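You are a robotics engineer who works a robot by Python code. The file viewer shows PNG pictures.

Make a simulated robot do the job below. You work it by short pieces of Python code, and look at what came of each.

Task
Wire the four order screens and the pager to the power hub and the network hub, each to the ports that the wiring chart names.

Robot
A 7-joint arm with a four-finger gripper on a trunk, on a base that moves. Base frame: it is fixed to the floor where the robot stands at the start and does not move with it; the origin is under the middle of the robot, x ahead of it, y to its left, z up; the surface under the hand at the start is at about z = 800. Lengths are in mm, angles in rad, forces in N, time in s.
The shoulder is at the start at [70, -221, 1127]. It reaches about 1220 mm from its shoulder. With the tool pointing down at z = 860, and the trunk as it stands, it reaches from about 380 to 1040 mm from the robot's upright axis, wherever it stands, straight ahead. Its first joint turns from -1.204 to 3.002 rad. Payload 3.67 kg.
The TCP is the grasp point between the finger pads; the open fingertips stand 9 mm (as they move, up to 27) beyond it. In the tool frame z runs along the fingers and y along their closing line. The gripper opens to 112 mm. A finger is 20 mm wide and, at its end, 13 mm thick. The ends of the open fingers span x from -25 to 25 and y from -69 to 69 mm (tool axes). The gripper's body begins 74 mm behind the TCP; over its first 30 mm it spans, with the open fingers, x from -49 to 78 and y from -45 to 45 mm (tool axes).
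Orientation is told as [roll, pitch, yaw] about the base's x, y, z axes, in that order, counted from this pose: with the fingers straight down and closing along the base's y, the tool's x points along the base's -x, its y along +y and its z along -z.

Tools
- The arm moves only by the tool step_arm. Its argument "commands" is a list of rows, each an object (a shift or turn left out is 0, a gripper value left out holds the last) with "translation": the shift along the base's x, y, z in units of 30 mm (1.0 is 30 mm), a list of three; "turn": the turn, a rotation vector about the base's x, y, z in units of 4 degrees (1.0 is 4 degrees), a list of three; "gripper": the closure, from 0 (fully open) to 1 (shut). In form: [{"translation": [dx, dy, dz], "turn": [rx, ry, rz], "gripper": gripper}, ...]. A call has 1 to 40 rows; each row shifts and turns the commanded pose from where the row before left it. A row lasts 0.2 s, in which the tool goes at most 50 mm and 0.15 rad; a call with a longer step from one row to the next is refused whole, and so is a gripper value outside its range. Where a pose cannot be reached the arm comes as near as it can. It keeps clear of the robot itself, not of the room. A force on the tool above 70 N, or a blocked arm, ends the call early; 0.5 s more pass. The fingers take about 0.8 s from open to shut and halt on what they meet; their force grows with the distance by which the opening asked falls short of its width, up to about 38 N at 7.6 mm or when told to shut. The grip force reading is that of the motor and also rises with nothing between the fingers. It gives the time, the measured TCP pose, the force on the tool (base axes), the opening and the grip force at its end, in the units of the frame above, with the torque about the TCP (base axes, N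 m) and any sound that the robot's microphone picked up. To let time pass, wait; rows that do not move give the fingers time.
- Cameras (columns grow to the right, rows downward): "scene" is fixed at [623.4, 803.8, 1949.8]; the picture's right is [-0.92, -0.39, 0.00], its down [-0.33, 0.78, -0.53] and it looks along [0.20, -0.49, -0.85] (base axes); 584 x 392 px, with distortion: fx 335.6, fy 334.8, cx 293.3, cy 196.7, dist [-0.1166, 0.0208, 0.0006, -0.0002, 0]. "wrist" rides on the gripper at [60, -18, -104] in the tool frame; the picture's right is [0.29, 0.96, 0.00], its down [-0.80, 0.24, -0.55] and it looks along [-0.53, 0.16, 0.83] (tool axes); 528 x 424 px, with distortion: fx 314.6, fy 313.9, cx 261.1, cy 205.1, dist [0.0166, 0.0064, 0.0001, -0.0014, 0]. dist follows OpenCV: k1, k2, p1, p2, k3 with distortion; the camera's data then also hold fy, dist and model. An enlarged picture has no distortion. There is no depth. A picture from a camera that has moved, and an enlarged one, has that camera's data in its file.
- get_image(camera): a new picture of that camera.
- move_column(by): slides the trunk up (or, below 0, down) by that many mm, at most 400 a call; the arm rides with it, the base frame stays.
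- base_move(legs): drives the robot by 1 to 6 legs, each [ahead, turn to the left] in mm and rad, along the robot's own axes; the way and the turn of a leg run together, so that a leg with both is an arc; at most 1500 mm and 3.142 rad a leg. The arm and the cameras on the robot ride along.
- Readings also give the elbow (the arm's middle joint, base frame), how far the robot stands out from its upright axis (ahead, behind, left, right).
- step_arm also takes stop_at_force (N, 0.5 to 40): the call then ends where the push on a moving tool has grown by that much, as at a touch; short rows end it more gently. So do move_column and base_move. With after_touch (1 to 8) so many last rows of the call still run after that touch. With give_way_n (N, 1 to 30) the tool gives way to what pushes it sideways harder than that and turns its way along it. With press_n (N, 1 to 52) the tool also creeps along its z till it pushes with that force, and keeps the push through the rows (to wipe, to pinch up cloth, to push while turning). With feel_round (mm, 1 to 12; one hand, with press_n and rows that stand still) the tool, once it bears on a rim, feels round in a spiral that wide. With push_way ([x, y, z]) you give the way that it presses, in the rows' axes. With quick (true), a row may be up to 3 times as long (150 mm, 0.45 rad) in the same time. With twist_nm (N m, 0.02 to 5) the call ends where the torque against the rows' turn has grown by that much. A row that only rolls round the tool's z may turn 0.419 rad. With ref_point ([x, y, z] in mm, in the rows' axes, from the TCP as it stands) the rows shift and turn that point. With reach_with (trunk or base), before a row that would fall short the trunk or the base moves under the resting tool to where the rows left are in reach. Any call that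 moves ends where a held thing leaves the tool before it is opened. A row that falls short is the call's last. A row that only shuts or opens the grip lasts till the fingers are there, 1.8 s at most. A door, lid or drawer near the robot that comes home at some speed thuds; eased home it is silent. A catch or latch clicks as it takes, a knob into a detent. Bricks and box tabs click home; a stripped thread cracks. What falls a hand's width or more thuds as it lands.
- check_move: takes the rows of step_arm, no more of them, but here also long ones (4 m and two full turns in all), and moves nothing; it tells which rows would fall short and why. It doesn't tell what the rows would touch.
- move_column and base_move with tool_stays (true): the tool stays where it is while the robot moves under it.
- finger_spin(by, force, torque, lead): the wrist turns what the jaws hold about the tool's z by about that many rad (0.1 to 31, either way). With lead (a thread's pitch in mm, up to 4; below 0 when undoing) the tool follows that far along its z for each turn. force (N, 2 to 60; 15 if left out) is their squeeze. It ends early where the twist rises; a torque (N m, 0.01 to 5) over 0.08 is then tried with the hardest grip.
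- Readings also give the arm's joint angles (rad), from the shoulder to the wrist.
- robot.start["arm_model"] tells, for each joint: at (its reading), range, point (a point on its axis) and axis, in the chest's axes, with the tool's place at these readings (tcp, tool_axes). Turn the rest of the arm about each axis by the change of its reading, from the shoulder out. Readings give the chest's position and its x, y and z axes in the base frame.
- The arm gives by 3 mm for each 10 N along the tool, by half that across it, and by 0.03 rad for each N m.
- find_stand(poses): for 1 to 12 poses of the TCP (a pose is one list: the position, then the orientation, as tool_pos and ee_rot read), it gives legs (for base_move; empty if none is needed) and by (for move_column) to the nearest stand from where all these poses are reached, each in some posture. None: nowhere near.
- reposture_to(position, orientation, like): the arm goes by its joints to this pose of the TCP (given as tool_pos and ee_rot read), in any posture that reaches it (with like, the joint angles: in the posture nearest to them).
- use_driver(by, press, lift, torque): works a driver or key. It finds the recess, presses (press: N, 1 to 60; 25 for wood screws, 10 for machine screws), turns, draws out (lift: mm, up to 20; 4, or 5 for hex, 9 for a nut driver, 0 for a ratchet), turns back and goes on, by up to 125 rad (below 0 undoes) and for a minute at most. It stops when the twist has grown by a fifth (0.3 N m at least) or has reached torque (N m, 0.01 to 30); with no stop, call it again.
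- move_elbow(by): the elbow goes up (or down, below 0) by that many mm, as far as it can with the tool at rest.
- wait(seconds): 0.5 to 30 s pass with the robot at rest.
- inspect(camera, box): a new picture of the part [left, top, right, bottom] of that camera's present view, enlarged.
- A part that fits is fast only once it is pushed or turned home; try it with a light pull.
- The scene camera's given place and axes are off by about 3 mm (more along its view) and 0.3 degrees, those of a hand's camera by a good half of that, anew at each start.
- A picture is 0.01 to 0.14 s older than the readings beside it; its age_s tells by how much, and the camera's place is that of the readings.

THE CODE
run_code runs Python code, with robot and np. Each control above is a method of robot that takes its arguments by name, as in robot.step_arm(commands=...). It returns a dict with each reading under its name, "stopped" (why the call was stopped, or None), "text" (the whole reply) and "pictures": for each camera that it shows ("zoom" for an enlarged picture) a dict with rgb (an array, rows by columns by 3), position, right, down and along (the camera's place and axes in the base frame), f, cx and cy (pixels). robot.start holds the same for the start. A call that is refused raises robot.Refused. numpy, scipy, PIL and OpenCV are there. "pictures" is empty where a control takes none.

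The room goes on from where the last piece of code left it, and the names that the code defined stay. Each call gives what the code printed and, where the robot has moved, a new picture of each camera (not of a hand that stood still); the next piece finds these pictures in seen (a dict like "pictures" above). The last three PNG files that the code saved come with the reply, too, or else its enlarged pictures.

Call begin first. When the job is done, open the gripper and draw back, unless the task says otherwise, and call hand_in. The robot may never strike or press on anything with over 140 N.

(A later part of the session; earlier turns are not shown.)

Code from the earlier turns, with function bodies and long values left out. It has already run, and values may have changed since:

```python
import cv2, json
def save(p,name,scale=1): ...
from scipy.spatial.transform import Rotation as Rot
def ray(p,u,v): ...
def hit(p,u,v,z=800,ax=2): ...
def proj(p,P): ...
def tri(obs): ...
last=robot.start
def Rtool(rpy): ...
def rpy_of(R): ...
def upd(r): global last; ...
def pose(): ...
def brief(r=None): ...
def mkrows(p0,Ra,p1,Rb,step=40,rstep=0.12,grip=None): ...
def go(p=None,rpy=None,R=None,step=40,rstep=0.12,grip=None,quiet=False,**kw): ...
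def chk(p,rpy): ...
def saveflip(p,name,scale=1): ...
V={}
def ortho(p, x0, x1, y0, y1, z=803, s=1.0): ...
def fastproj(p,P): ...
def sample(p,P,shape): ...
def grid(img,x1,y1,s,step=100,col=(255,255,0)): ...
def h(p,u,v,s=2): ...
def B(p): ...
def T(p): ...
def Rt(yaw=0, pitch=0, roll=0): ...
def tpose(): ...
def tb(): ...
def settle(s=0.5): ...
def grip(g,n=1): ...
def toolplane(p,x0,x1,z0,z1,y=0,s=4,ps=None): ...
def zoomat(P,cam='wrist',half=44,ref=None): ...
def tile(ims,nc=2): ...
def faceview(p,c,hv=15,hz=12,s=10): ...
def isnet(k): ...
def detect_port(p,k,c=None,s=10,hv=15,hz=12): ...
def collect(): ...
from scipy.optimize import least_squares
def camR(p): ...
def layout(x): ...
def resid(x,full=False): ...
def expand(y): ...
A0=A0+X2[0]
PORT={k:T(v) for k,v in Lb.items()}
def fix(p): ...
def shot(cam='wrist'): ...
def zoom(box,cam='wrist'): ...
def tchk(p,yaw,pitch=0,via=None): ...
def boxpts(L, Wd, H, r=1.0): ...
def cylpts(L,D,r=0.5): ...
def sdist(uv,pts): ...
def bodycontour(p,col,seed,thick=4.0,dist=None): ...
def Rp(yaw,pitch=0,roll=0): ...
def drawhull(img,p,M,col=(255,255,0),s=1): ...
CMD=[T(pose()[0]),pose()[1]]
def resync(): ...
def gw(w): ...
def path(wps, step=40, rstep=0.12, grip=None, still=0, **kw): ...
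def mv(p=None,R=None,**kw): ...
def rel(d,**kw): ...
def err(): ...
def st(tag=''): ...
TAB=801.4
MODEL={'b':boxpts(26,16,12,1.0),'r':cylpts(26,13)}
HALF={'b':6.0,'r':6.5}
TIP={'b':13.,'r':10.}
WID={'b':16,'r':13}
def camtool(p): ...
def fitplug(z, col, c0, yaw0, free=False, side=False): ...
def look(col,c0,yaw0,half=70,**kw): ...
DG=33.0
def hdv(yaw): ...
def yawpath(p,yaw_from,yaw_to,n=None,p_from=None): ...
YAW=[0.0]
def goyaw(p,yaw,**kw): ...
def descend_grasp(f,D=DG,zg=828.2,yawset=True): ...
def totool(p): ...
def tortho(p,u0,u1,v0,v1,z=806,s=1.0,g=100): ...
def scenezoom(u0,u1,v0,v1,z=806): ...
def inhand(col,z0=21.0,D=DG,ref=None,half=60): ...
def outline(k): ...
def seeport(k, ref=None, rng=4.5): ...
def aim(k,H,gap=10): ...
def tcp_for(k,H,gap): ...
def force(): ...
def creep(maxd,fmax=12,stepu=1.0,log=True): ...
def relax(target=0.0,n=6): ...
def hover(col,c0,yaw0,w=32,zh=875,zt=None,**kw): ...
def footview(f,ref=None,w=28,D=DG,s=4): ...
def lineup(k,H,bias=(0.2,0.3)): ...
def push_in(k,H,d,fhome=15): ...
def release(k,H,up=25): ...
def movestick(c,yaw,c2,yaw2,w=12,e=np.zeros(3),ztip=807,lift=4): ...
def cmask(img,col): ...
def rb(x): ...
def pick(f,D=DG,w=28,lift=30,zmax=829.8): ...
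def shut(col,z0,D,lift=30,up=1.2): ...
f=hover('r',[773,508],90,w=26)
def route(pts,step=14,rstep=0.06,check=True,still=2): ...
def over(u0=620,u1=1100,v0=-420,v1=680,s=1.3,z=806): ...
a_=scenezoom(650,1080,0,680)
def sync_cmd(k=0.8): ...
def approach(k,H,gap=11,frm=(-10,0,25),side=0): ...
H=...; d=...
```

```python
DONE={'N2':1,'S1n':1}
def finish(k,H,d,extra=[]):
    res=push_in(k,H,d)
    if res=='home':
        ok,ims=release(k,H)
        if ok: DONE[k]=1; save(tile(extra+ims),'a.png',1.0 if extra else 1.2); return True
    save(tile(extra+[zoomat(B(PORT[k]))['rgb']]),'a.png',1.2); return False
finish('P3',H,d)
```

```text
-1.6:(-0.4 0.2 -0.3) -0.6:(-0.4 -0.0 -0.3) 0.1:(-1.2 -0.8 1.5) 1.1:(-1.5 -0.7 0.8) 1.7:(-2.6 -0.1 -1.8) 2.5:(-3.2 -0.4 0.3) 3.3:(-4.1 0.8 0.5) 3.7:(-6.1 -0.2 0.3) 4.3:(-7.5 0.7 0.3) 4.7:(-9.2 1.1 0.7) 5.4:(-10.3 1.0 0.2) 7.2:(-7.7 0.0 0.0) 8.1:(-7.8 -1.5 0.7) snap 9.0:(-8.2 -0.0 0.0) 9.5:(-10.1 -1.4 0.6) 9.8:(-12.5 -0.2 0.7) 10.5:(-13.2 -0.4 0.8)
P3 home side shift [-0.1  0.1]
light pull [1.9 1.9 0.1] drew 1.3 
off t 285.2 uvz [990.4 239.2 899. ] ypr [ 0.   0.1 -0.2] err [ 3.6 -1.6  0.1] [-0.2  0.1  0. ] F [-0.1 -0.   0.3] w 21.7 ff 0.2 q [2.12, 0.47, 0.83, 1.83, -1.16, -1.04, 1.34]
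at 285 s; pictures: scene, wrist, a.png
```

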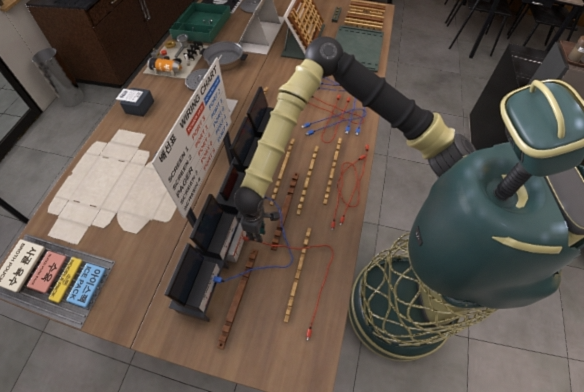

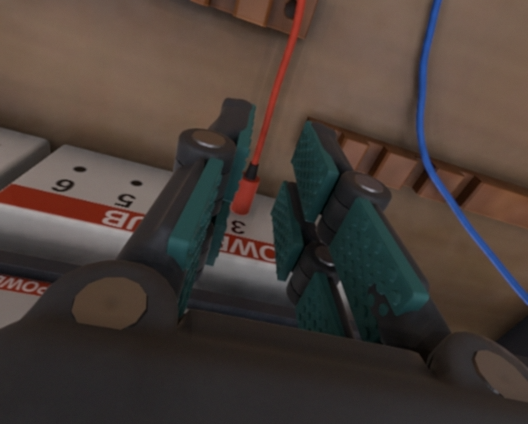

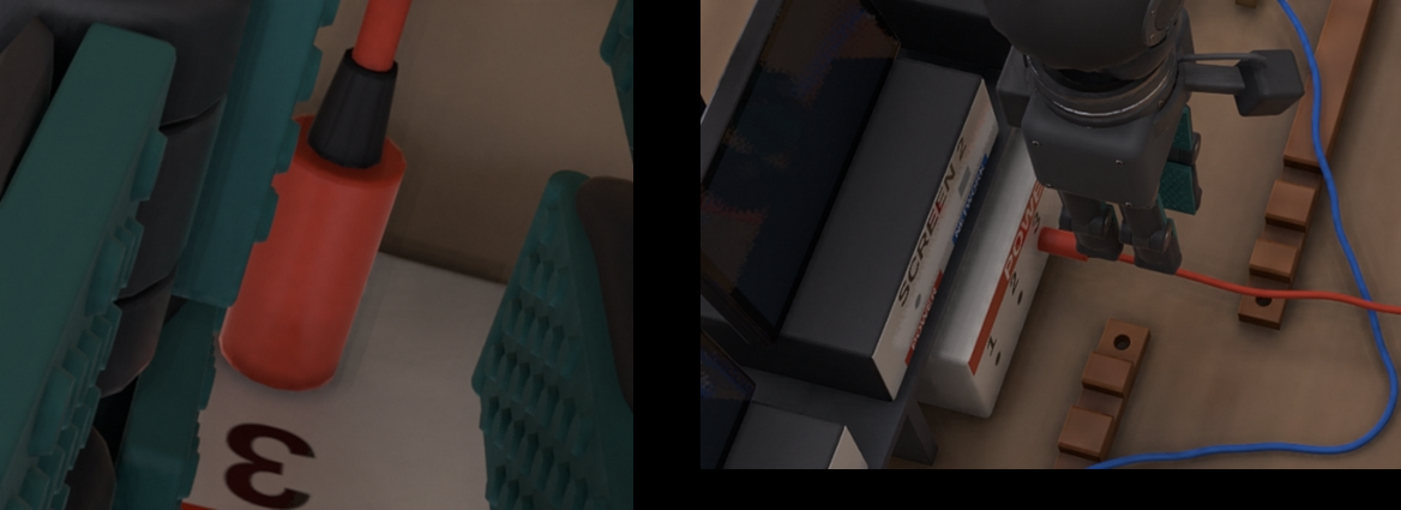

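```python
rel([-30,0,60])
f=hover('r',[725,506],90,w=26,zt=960)
H=pick(f,w=26) if f['mis']<0.5 else None
if H:
    route([([715,380,970],90),([715,270,1100],60),([790,245,1220],0),([860,250,1300],0),([865,400,1160],0),([905,485,1060],0),([975,500,990],0)],step=16)
    if approach('S1p',H,side=-2):
        d,H,ims=lineup('S1p',H,bias=(0,0.4)); save(tile([f['im']]+ims,3),'a.png',1.0)
```

```text
hover t 291.4 uvz [726.8 484.7 876.3] ypr [89.8  0.2 -0.2] err [ 1.8 -1.3  1.3] [-0.2 -0.2 -0.2] F [-0.4 -0.2 -0.6] w 26.5 ff 0.1 q [1.96, 0.03, 1.15, 1.88, -1.28, -1.09, 0.41]  
Traceback (most recent call last):
  File "code21", line 30, in look
    z=zoomat(B([c0[0],c0[1],TAB+6]),half=half); f=fitplug(z,col,c0,yaw0,**kw); f['z']=z
                                                  ~~~~~~~^^^^^^^^^^^^^^^^^^^^
  File "code21", line 22, in fitplug
    s=least_squares(f,[cc[0],cc[1],yaw0+dy]+([hz,0] if free else []),loss='cauchy',f_scale=0.25)
  File "code21", line 19, in f
    def f(x): return (sdist(fastproj(z,mk(x)),con)+0.5)*sc
                      ~~~~~^^^^^^^^^^^^^^^^^^^^^^^
  File "code19", line 21, in sdist
    eq=ConvexHull(uv).equations
       ~~~~~~~~~~^^^^
scipy.spatial._qhull.QhullError: QH6421 qhull internal error (qh_maxsimplex): qh.MAXwidth required for qh_maxsimplex.  Used to estimate determinate

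While executing:  | qhull i Qt
Options selected for Qhull 2020.2.r 2020/08/31:
  run-id 888264055  incidence  Qtriangulate  _pre-merge  _zero-centrum
  _max-width  0  Error-roundoff 8.6e-14  _one-merge 4.3e-13
  _near-inside 2.1e-12  Visible-distance 1.7e-13  U-max-coplanar 1.7e-13
  Width-outside 3.4e-13  _wide-facet 1e-12  _maxoutside 5.1e-13

A Qhull internal error has occurred.  Please send the input and output to
qhull_bug@qhull.org. If you can duplicate the error with logging ('T4z'), please
include the log file.
at 291 s; pictures: scene, wrist, 510_zoom.png
```

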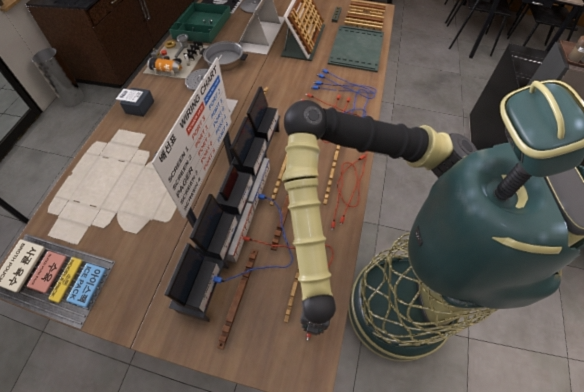

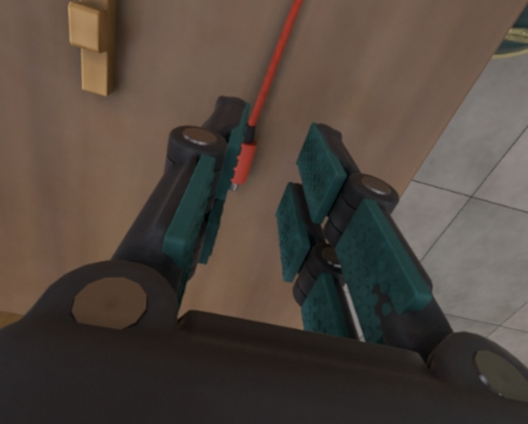

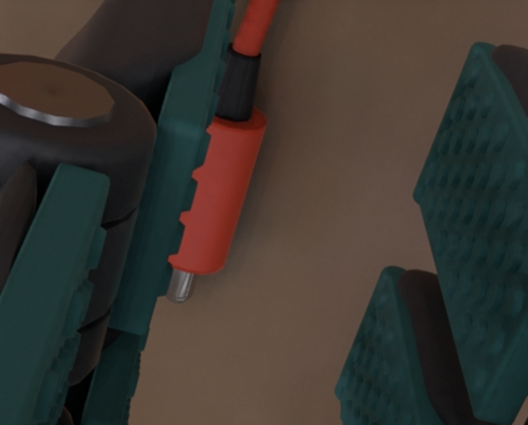

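```python
def fitplug(z,col,c0,yaw0,free=False,side=False):
    hz=TAB+(8 if side else HALF[col]); con=bodycontour(z,col,B([c0[0],c0[1],hz]))
    if con is None: return dict(front=np.zeros(3),yaw=yaw0,hd=hdv(yaw0),mis=99,im=z['rgb'],x=np.zeros(5),col=col)
    cc=T(hit(z,*con.mean(0),hz)); sc=np.linalg.norm(B(cc)-z['position'])/z['f']
    def mk(x):
        Rr=Rp(x[2],x[4] if free else 0,90 if side else 0); c=B([x[0],x[1],x[3] if free else hz])
        return (MODEL[col]+[13,0,0])@Rr.T+c
    def f(x): return (sdist(fastproj(z,mk(x)),con)+0.5)*sc
    best=None
    for dy in(0,-30,30,-60,60):
        x0=np.array([cc[0],cc[1],yaw0+dy]+([hz,0] if free else [])); bd=np.array([15,15,60]+([20,40] if free else []))
        s=least_squares(f,x0,loss='cauchy',f_scale=0.25,bounds=(x0-bd,x0+bd))
        if best is None or s.cost<best.cost: best=s
    x=best.x; x[2]=yaw0+(x[2]-yaw0+90)%180-90
    im=z['rgb'].copy(); drawhull(im,z,mk(x))
    hd=hdv(x[2]); fr=np.array([x[0],x[1],x[3] if free else hz])+13*hd
    q=fastproj(z,B(fr+hd*TIP[col])[None])[0]; cv2.drawMarker(im,tuple(q.astype(int).tolist()),(0,255,0),cv2.MARKER_CROSS,12,1)
    return dict(front=fr,yaw=x[2],hd=hd,mis=float(np.percentile(abs(best.fun),70)),im=im,x=x,col=col)
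f=hover('r',[730,500],90,w=70,zt=960)
H=pick(f,w=26) if f['mis']<0.5 else None
if H:
    route([([715,380,970],90),([715,270,1100],60),([790,245,1220],0),([860,250,1300],0),([865,400,1160],0),([905,485,1060],0),([975,500,990],0)],step=16)
    if approach('S1p',H,side=-2):
        d,H,ims=lineup('S1p',H,bias=(0,0.4)); save(tile([f['im']]+ims,3),'a.png',1.0)
```

```text
hover t 292.3 uvz [732.2 479.6 877.3] ypr [89.8  0.2 -0.1] err [ 2.2 -0.4  2.3] [-0.2 -0.1 -0.2] F [ 0.3  0.2 -0.2] w 69.3 ff 0.1 q [1.97, 0.05, 1.14, 1.89, -1.28, -1.09, 0.4]  
plug r front [734.2 517.8 807.9] yaw 90.5 misfit 0.1 
plug r front [733.9 518.8 807.9] yaw 90.5 misfit 0.11 
fine [ 1. -0.  0.]
touch at 827.2 827.6 True F [ 0.1 -0.2  0.1]
shut t 299.1 uvz [735.4 485.7 829.4] ypr [90.7  0.2 -0.2] err [0.1 0.4 0.6] [0. 0. 0.] F [ 0.3  0.2 -0.2] w 12.9 ff 38.0 q [1.91, 0.01, 1.09, 1.86, -1.34, -1.04, 0.4]  
in hand [-33.3  -0.8  20.6   1.   -0.1  -0. ] tip [-42.8  -0.6  20.6] cost 14.8 186
route t 316.6 uvz [976.1 500.4 988.8] ypr [-0.  -0.5  0.1] err [ 1.1  0.4 -1.2] [ 0.1 -0.5 -0. ] F [0.2 0.2 0.1] w 12.9 ff 37.5 q [2.11, 0.02, 0.95, 1.39, -0.88, -1.17, 1.32]  
before S1p t 319.9 uvz [1013.   502.1  941.4] ypr [-0.   0.1 -0. ] err [-1.   1.5 -0.6] [ 0.   0.1 -0. ] F [-0.   0.1 -0.2] w 12.9 ff 38.3 q [2.03, 0.01, 0.92, 1.3, -0.9, -1.16, 1.26]  
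in hand [-33.4  -0.5  20.6   1.1  -0.1  -0. ] tip [-42.9  -0.4  20.6] cost 31.6 222
S1p seen off [ 0.   0.3 -2. ] q 0.46 port-tip [12.52  1.16  0.06] tool [1012.   501.5  941.3] [1013.   502.1  941.4]
S1p seen off [ 0.  -1.1  0.5] q 0.58 port-tip [ 7.33  0.22 -0.12] tool [1017.5  501.1  942.8] [1017.6  501.3  941.4]
at 321 s; pictures: scene, wrist, a.png
```

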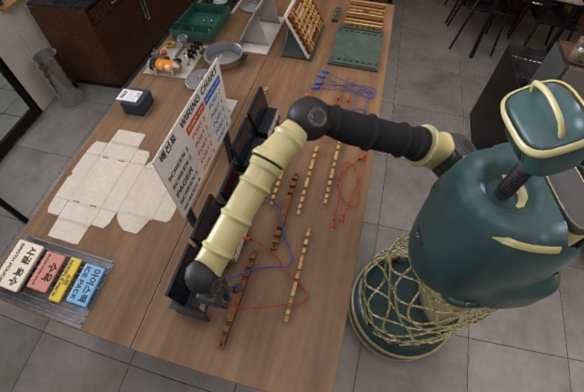

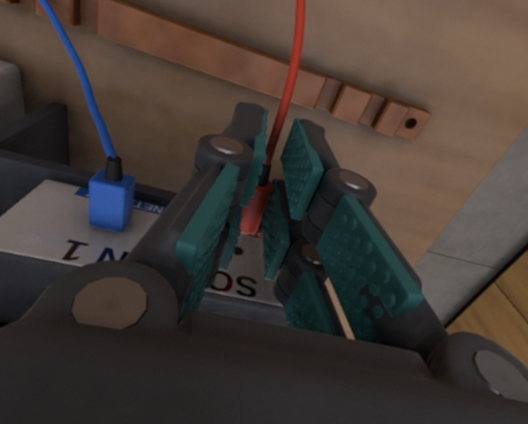

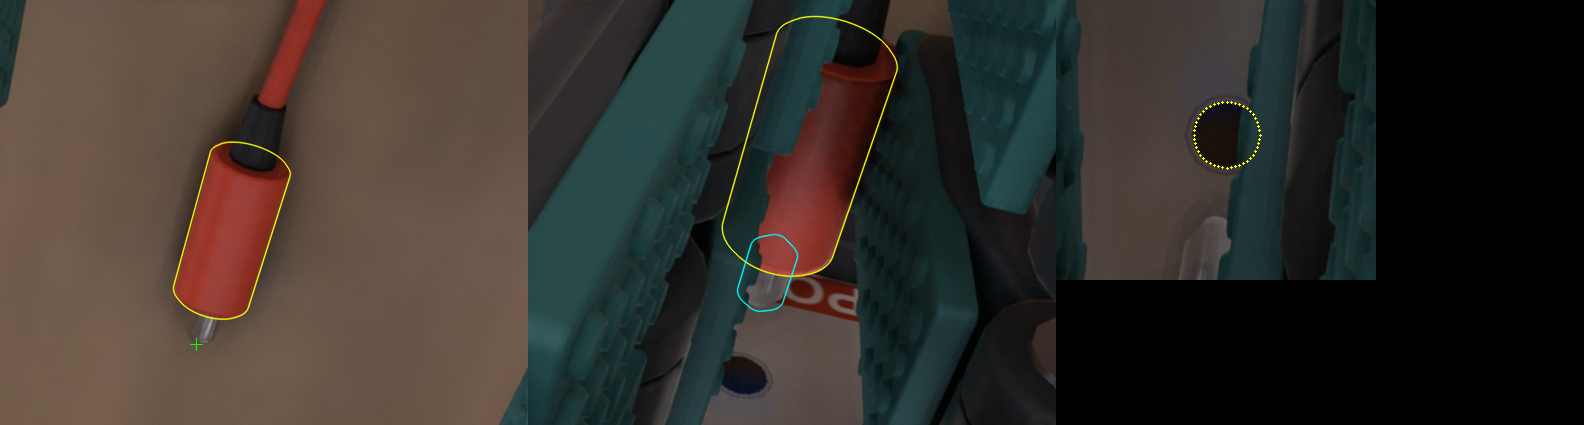

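```python
if finish('S1p',H,d):
    mv([930,480,1050]); goyaw([720,-100,1080],0,grip=0,still=3); st()
    ref=shot(); V['r23']=ref
    save(over(v0=-150),'b.png')
    save(tortho(ref,630,1020,-400,160,z=804,s=2.5,g=50),'c.png')
```

```text
-1.5:(-0.1 0.2 0.0) -0.8:(-0.9 -0.6 1.0) 0.2:(-0.9 -0.7 1.6) 1.2:(-1.0 1.3 -1.0) 1.7:(-2.6 0.5 -1.7) 2.5:(-3.5 1.0 -0.1) 3.0:(-4.9 -0.9 0.1) 3.7:(-6.1 0.2 0.3) 4.8:(-5.5 -0.1 0.2) 5.2:(-7.5 -0.4 0.5) 5.8:(-9.0 -0.6 1.9) 7.1:(-7.9 -0.5 0.5) 8.0:(-8.3 -0.2 0.1) 9.1:(-8.0 -0.2 -0.1) snap 10.2:(-7.8 0.2 0.1) 10.4:(-10.2 -0.1 0.3) 10.7:(-12.5 -1.2 0.1) 11.0:(-15.1 0.2 0.2)
S1p home side shift [0.  0.4]
light pull [ 2.3 -0.1  0.2] drew 0.8 
off t 354.4 uvz [1007.9  503.8  993.5] ypr [0.  0.1 0. ] err [-0.1  1.4  1. ] [-0.   0.1  0. ] F [-0.4 -0.1  0.4] w 21.2 ff 0.1 q [2.07, 0.02, 0.96, 1.29, -0.88, -1.22, 1.26]  
 t 359.0 uvz [ 739.3  -54.2 1076.8] ypr [0.1 0.3 0.1] err [19.3 45.8 -3.2] [0.1 0.3 0.1] F [ 0.6  0.5 -0.6] w 111.8 ff 0.0 q [2.93, 1.22, 0.61, 2.51, -1.07, -1.5, 1.35]  {'out of reach, approached as far as the arm can': 'row 15 (row 15: joint 4 at its end (1 is at the shoulder); short by 10.0 mm and 0.0 rad)'}
at 359 s; pictures: scene, wrist, a.png, b.png, c.png
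```

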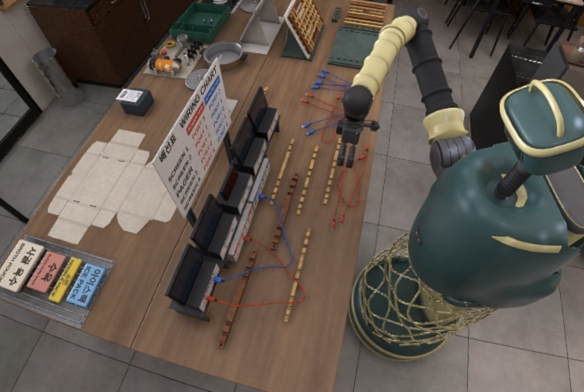

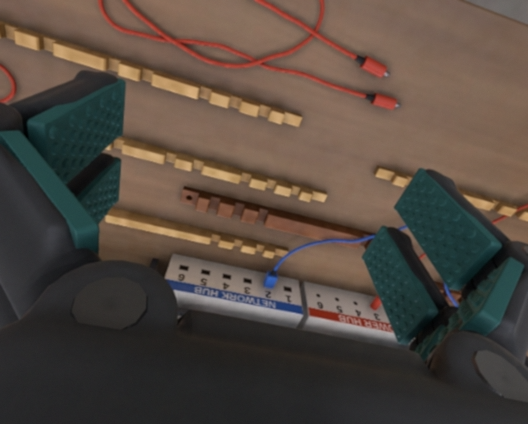

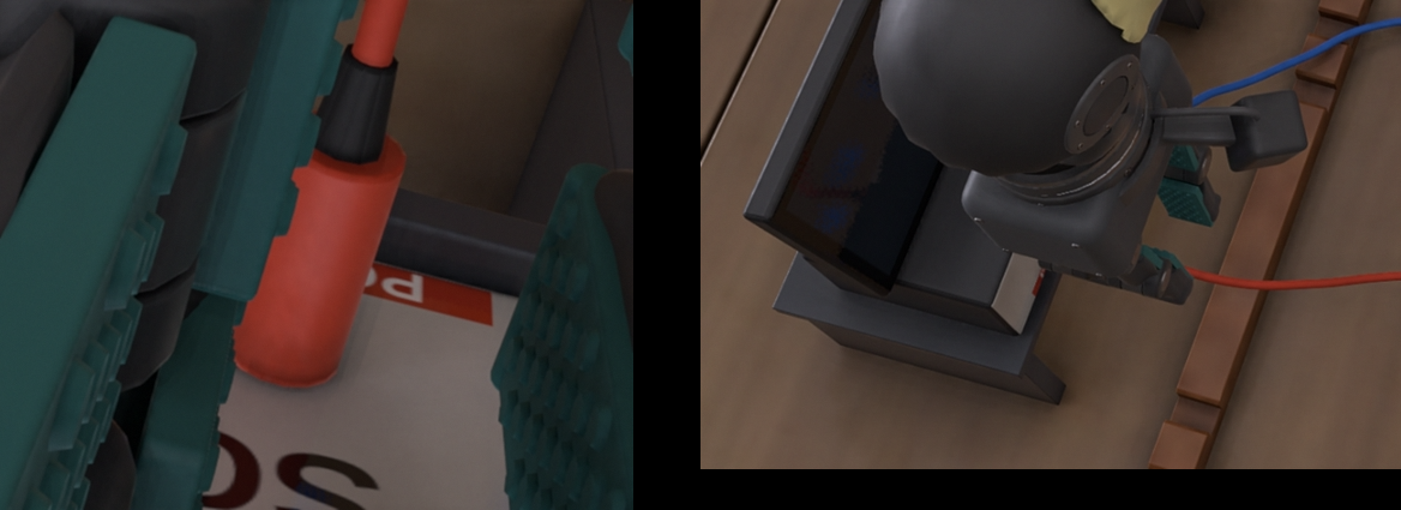

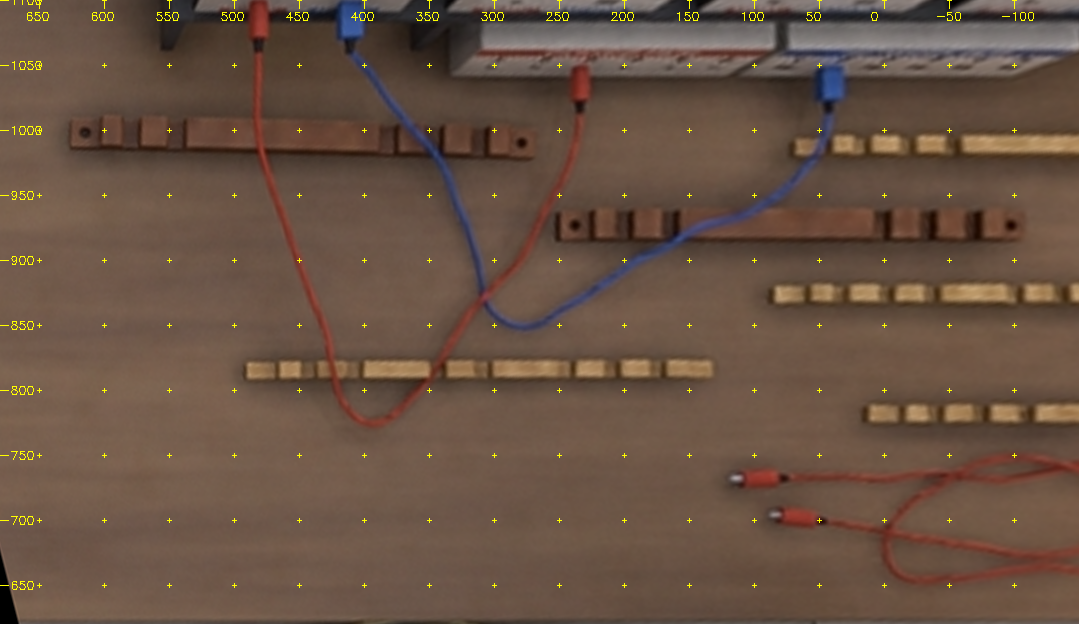

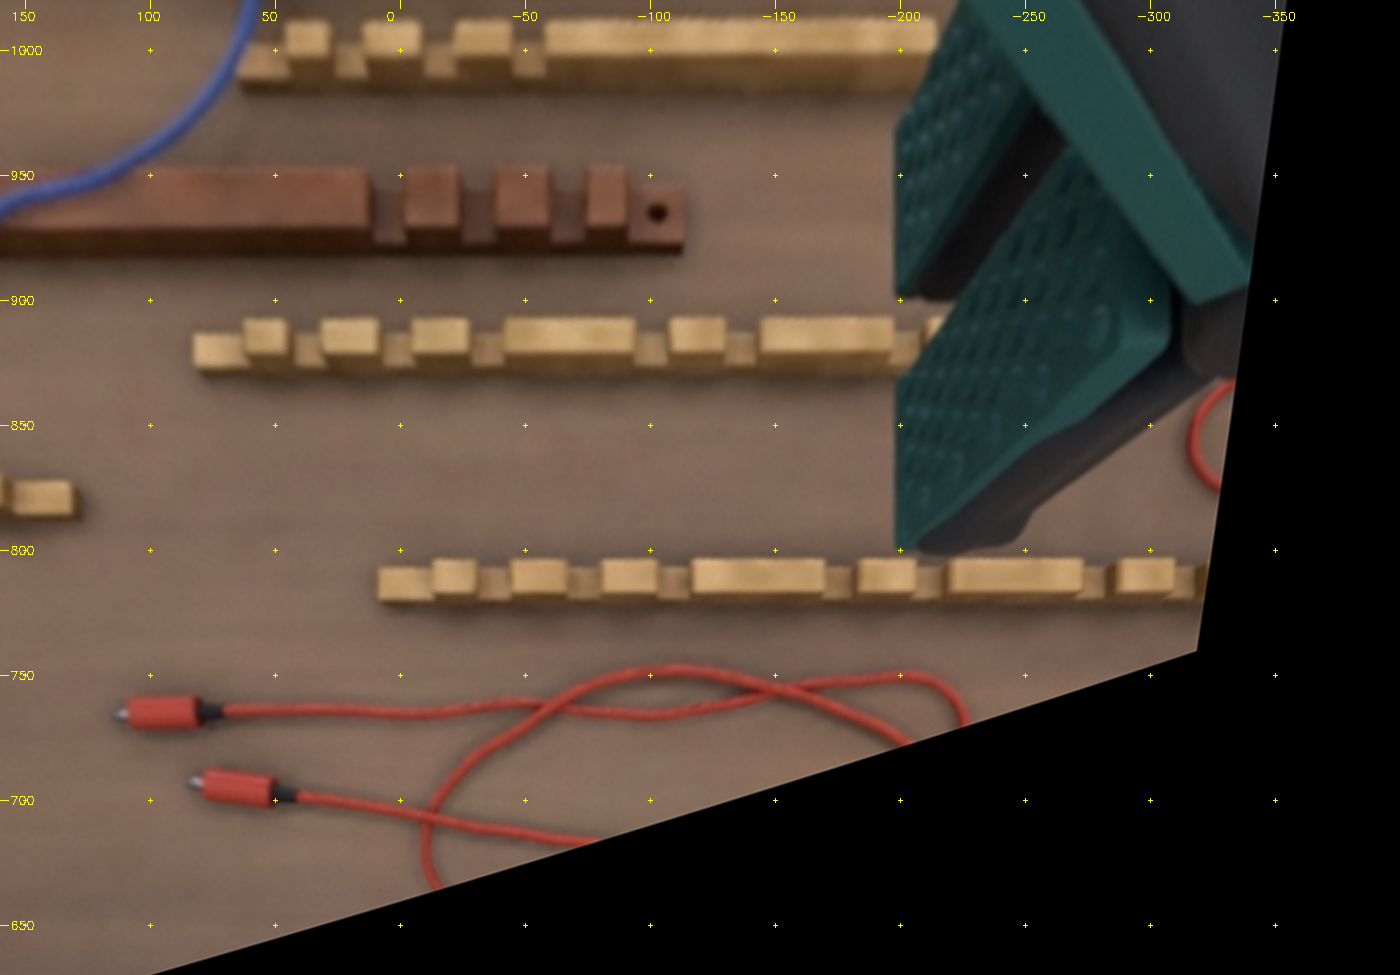

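```python
def short(r): return [k for k in r if 'out of reach' in k or 'short' in k]
def path(wps,step=40,rstep=0.12,grip=None,still=0,**kw):
    rows=[]; p0,Ra=CMD
    for p,R in wps:
        p=p0 if p is None else np.array(p,float); R=Ra if R is None else R
        rows+=mkrows(B(p0),Ra,B(p),R,step,rstep,grip); p0,Ra=p,R
    rows+=[{'translation':[0,0,0]}]*still
    while rows:
        r=upd(robot.step_arm(commands=rows[:40],**kw)); rows=rows[40:]
        if short(r):
            settle(); resync(); raise RuntimeError('short: '+str({k:r[k] for k in short(r)}))
        if r['stopped']:
            if 'stop_at_force' in kw and 'as was asked' in str(r['stopped']): resync(); return r
            resync(); raise RuntimeError('stopped: '+str(r['stopped']))
    CMD[0],CMD[1]=p0,Ra
    return r
def basepose():
    x,y,hh=last['robot x, y, heading']; return T([x,y,0])[:2],np.degrees(hh-A0)
def baseto(uv,head):
    p,hh=basepose(); d=np.array(uv)-p; a=np.degrees(np.arctan2(d[1],d[0])); L=np.linalg.norm(d)
    w=lambda x:(x+180)%360-180
    if abs(w(a-hh))+abs(w(head-a))>abs(w(a+180-hh))+abs(w(head-a-180)): a=a+180; L=-L
    legs=[[0,float(np.radians(w(a-hh)))],[float(L),0],[0,float(np.radians(w(head-a)))]]; print(legs)
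    r=upd(robot.base_move(legs=legs)); settle(); resync(); YAW[0]=tpose()[1][0]; print(basepose(),r['stopped']); st()
resync(); rel([60,0,60])
baseto([235,0],0)
sync_cmd(1.0); goyaw([700,-170,1050],0,still=3); st()
ref=shot(); save(tortho(ref,620,900,-420,160,z=804,s=2.5,g=50),'a.png')
```

```text
[[0, 1.0009925262015187], [-130.14061920852774, 0], [0, -1.2787688346881525]]
(array([231.58,  -8.84]), np.float64(-2.018168862586668)) None
 t 367.7 uvz [ 678.1 -336.2 1140. ] ypr [-17.9   0.5   0.1] err [0. 0. 0.] [0. 0. 0.] F [ 0.2 -0.   0.2] w 111.8 ff 0.0 q [2.68, 1.23, 0.93, 2.33, -1.03, -1.66, 1.29]  
 t 369.8 uvz [ 701.6 -170.8 1049.4] ypr [0.1 0.1 0.3] err [ 1.6 -0.8 -0.6] [0.3 0.1 0.1] F [0.1 0.3 0. ] w 111.8 ff 0.1 q [2.43, 0.85, 0.99, 2.39, -1.1, -1.28, 1.28]
at 370 s; pictures: scene, wrist, a.png
```

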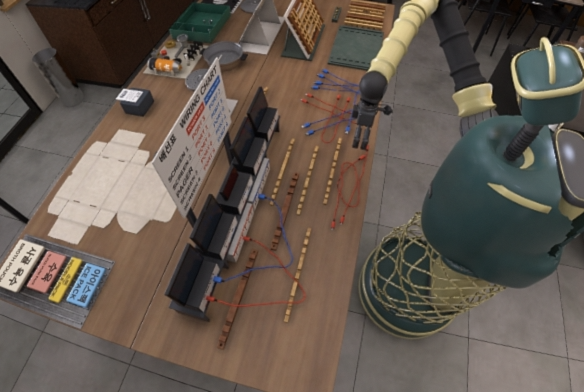

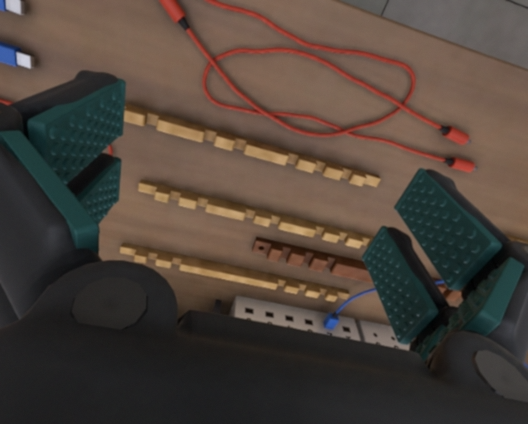

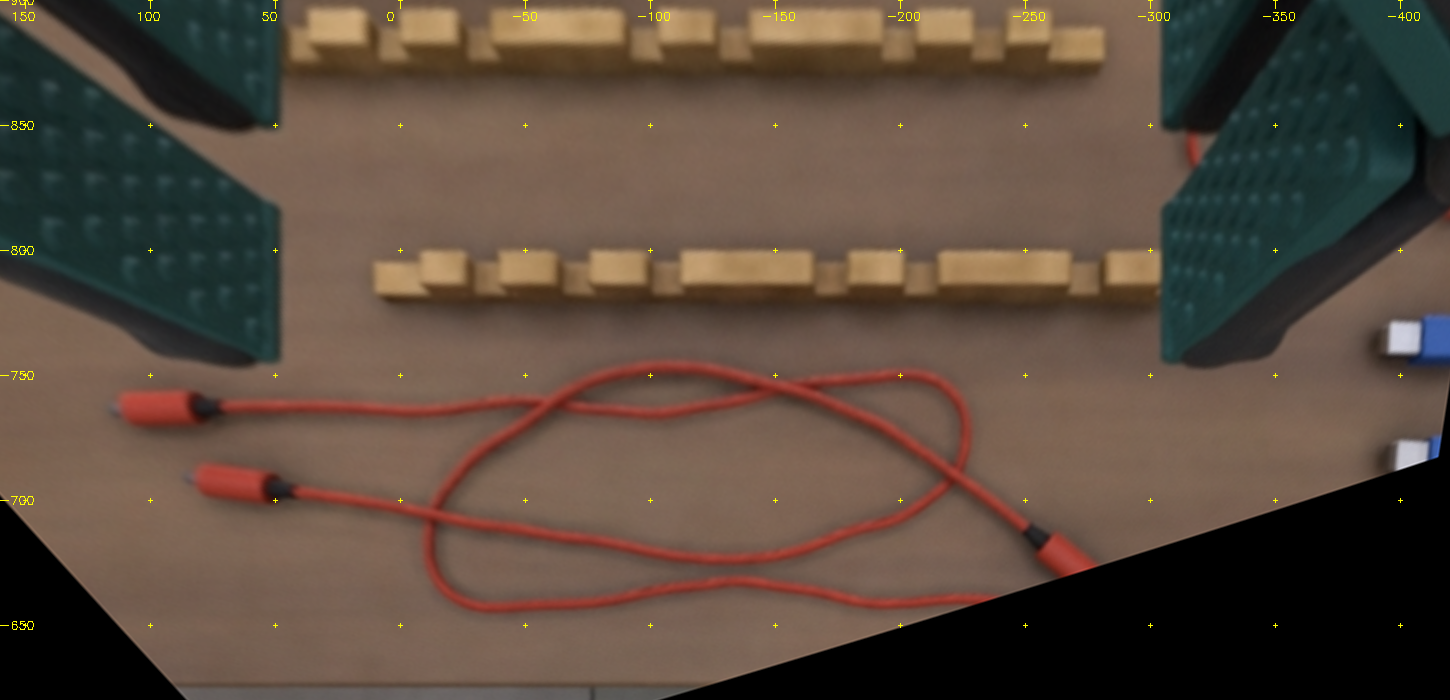

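```python
def crossings(pts,ref=None,r=22,s=8):
    ref=ref or shot(); ims=[]
    for u,v in pts:
        z=zoomat(B([u,v,805]),ref=ref); im=tortho(z,u-r,u+r,v-r,v+r,z=805,s=s,g=0).copy()
        im=np.clip(im.astype(float)*1.25,0,255).astype(np.uint8)
        cv2.putText(im,'%d,%d'%(u,v),(4,16),0,.55,(255,255,0),1); ims.append(im)
    return ims
save(tile(crossings([(740,-60),(745,-155),(711,-221),(694,-12)]),4),'a.png')
```

```text
at 370 s; pictures: a.png
```

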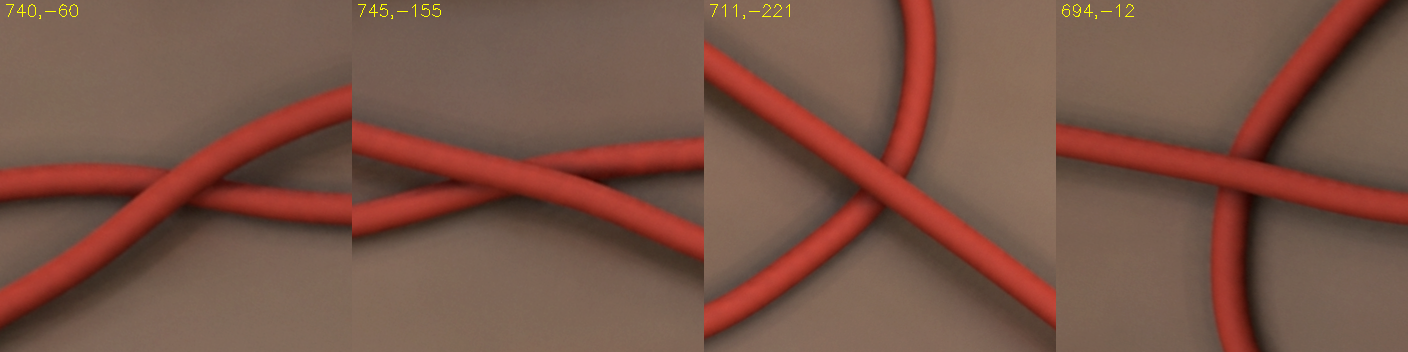

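```python
def canreach(pts):
    wps=[]; y0=YAW[0]; p0=CMD[0]
    for p,y in pts:
        wps+=yawpath(p,y0,y,p_from=p0); y0=y; p0=np.array(p,float)
    rows=[]; a,Ra=B(CMD[0]),CMD[1]
    for pp,RR in wps: rows+=mkrows(a,Ra,B(pp),RR,120,0.35); a,Ra=B(pp),RR
    t=robot.check_move(commands=rows[:40])['text']; print(len(rows),t[:600]); return 'every row is in reach' in t
canreach([([688,-252,950],-128),([688,-252,830],-128)])
canreach([([688,-252,950],232),([688,-252,830],232)])
```

```text
10 every row is in reach
13 every row is in reach
at 370 s; pictures: scene, wrist
```

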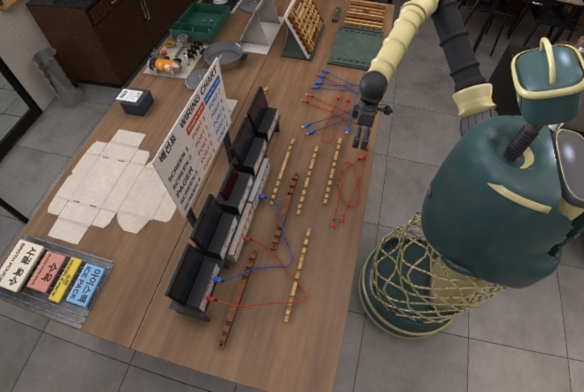

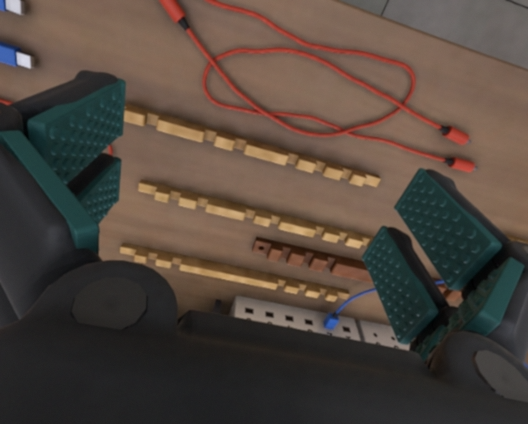

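```python
f=hover('r',[676,-268],-128,w=75,zt=950)
save(tile([f['im'],footview(f,w=22)]),'a.png',1.3)
```

```text
hover t 376.3 uvz [ 686.2 -252.9  874.9] ypr [-128.2    0.2    0.2] err [-2.1 -0.6 -0.1] [ 0.  -0.2 -0.2] F [-0.1  0.1 -0.4] w 74.5 ff 0.1 q [2.64, 0.12, 0.03, 2.49, -0.64, -0.19, 2.81]  
plug r front [ 663.9 -278.9  807.9] yaw -129.5 misfit 0.57
at 376 s; pictures: scene, wrist, a.png
```

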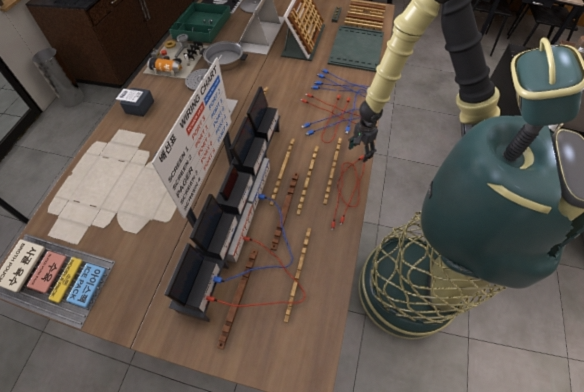

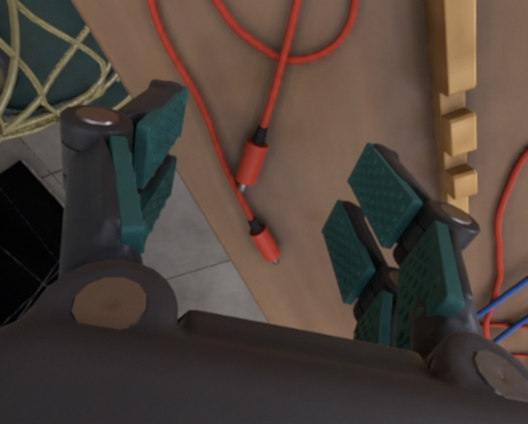

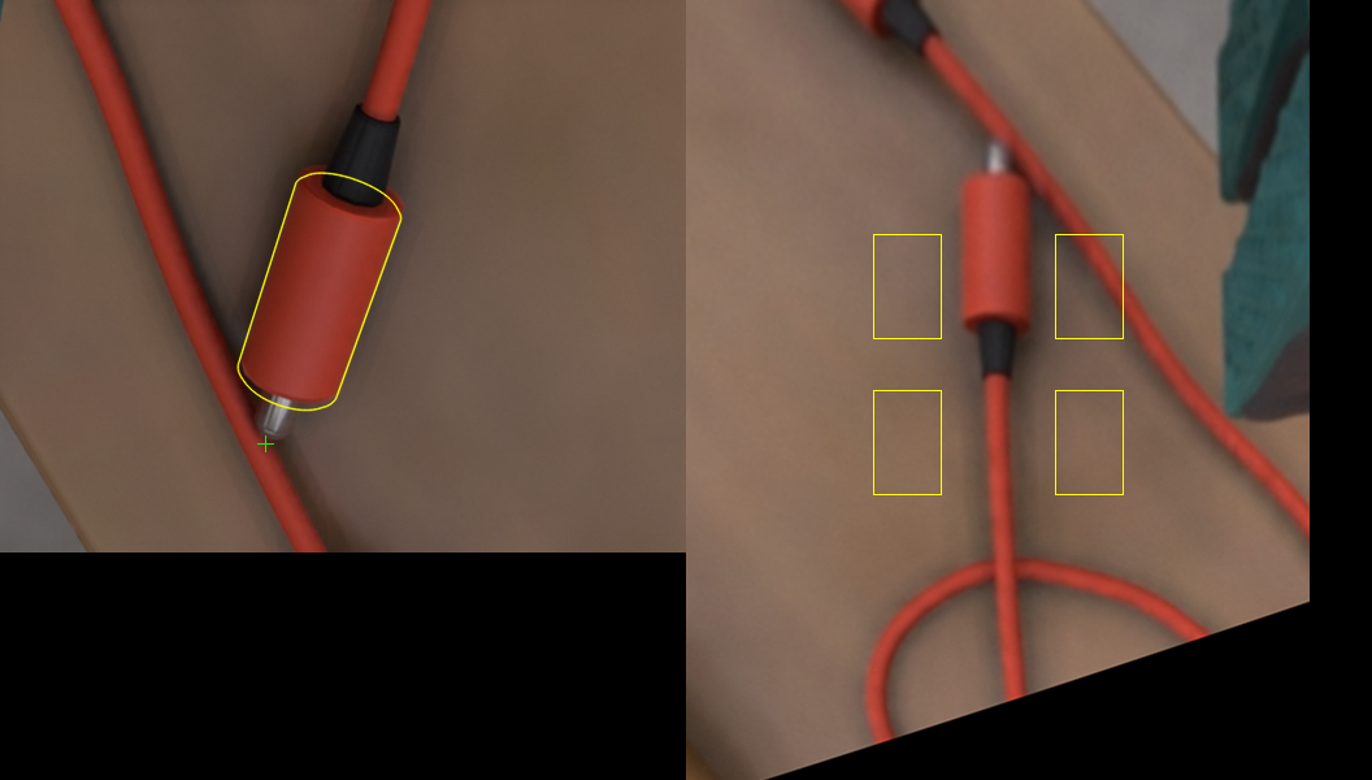

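```python
def putdown(H,w=None):
    # lower till the fingertips or the plug touch, open, rise
    mv([CMD[0][0],CMD[0][1],842],step=8); r=rel([0,0,-17],step=1.5,stop_at_force=2.5); st('set down')
    rel([0,0,0.7]); grip(gw(w or WID[H['col']]+12)); rel([0,0,50],step=12,still=2)
H=pick(f,D=44,w=22,lift=20)
if H:
    save(H['im'],'a.png')
    route([([735,-180,930],-110),([750,-100,1010],-70),([735,-30,1075],0),([755,20,1050],45),([765,120,950],80),([765,195,865],80)],step=14)
    putdown(H)
    save(over(v0=-450,v1=400),'b.png')
```

```text
plug r front [ 664.7 -279.8  807.9] yaw -129.9 misfit 0.62 
fine [-1.5 -1.1  0. ]
touch at 828.6 829.9 True F [-0.5  0.1  1.3]
shut t 383.3 uvz [ 691.1 -243.5  831. ] ypr [-129.7   -0.    -0.1] err [-0.1  0.2 -0.1] [ 0.1  0.1 -0. ] F [-0.  -0.1  0.5] w 13.1 ff 38.3 q [2.52, 0.03, 0.01, 2.46, -0.46, -0.07, 2.68]  
in hand [-41.6  -0.6  21.7   0.6  -0.1  -0. ] tip [-51.1  -0.5  21.6] cost 66.4 246
route t 400.6 uvz [768.  191.7 865.7] ypr [79.5  0.1 -0.1] err [ 3.  -3.3  0.7] [-0.1 -0.  -0.5] F [ 0.7  0.3 -0.7] w 13.1 ff 37.6 q [2.08, -0.03, 1.03, 1.92, -1.18, -0.93, 0.24]  
set down t 404.3 uvz [766.3 192.1 830.6] ypr [79.5  0.2 -0.1] err [0. 0. 0.] [0. 0. 0.] F [-0.  -0.3  0.3] w 13.1 ff 38.5 q [2.05, -0.05, 0.99, 1.91, -1.23, -0.89, 0.27] STOP stopped in row 11: the force on the tool changed by as much as was asked; the commanded pose now lies on the row's line, as far along as the tool got
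at 407 s; pictures: scene, wrist, a.png, b.png
```

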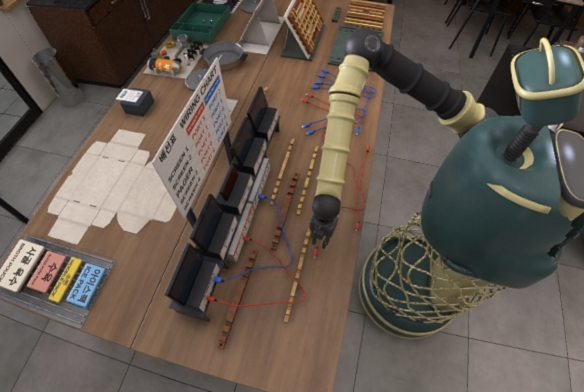

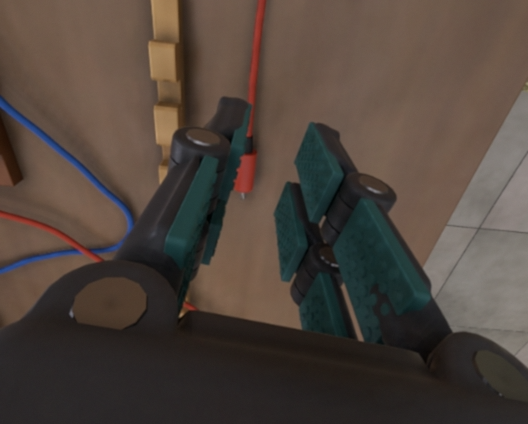

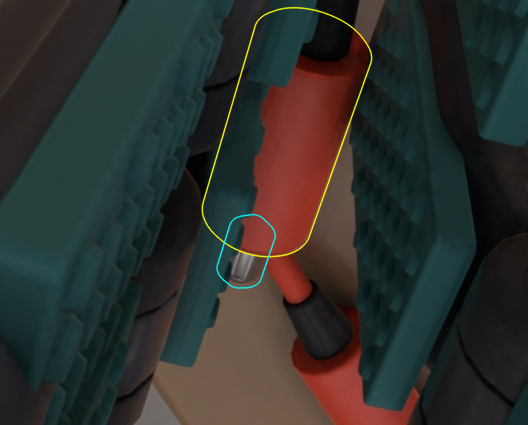

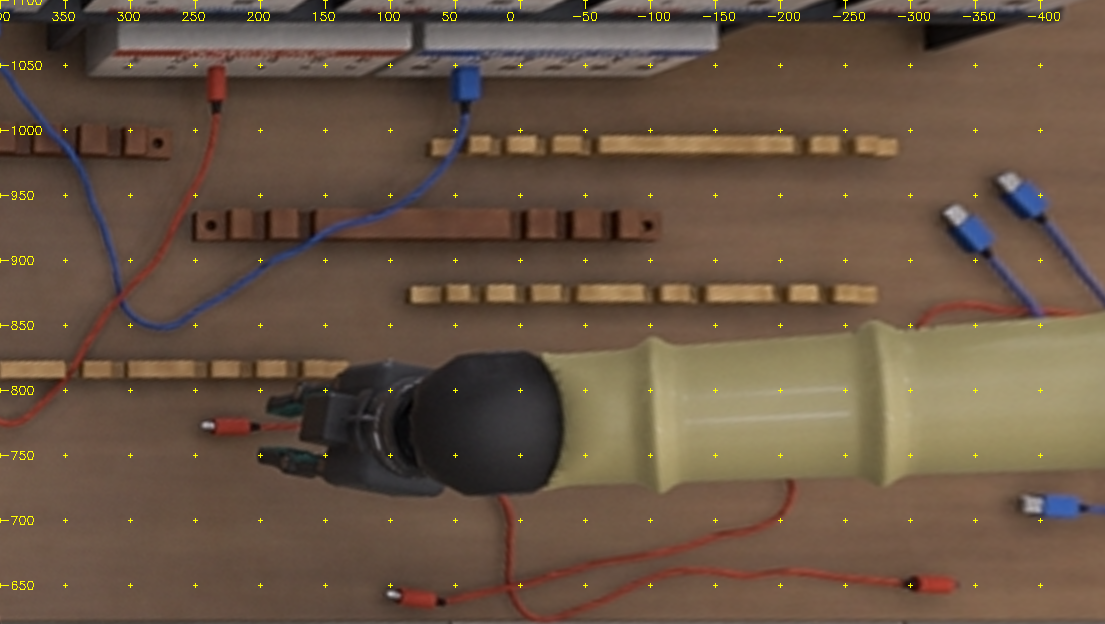

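```python
f=hover('r',[642,76],84,w=75,zt=920)
ref=shot()
save(tile([f['im'],footview(f,ref,w=22)]),'a.png',1.3)
save(over(v0=-450,v1=400),'b.png')
```

```text
hover t 410.2 uvz [640.1  55.2 874.8] ypr [84.6 -0.1  0. ] err [ 0.2 -0.9 -0.2] [ 0.1 -0.   0.6] F [ 0.2  0.2 -0.2] w 74.3 ff 0.0 q [2.22, 0.14, 0.96, 2.36, -1.36, -0.8, 0.42]  
plug r front [643.4  88.9 807.9] yaw 81.9 misfit 0.11
at 410 s; pictures: scene, wrist, a.png, b.png
```

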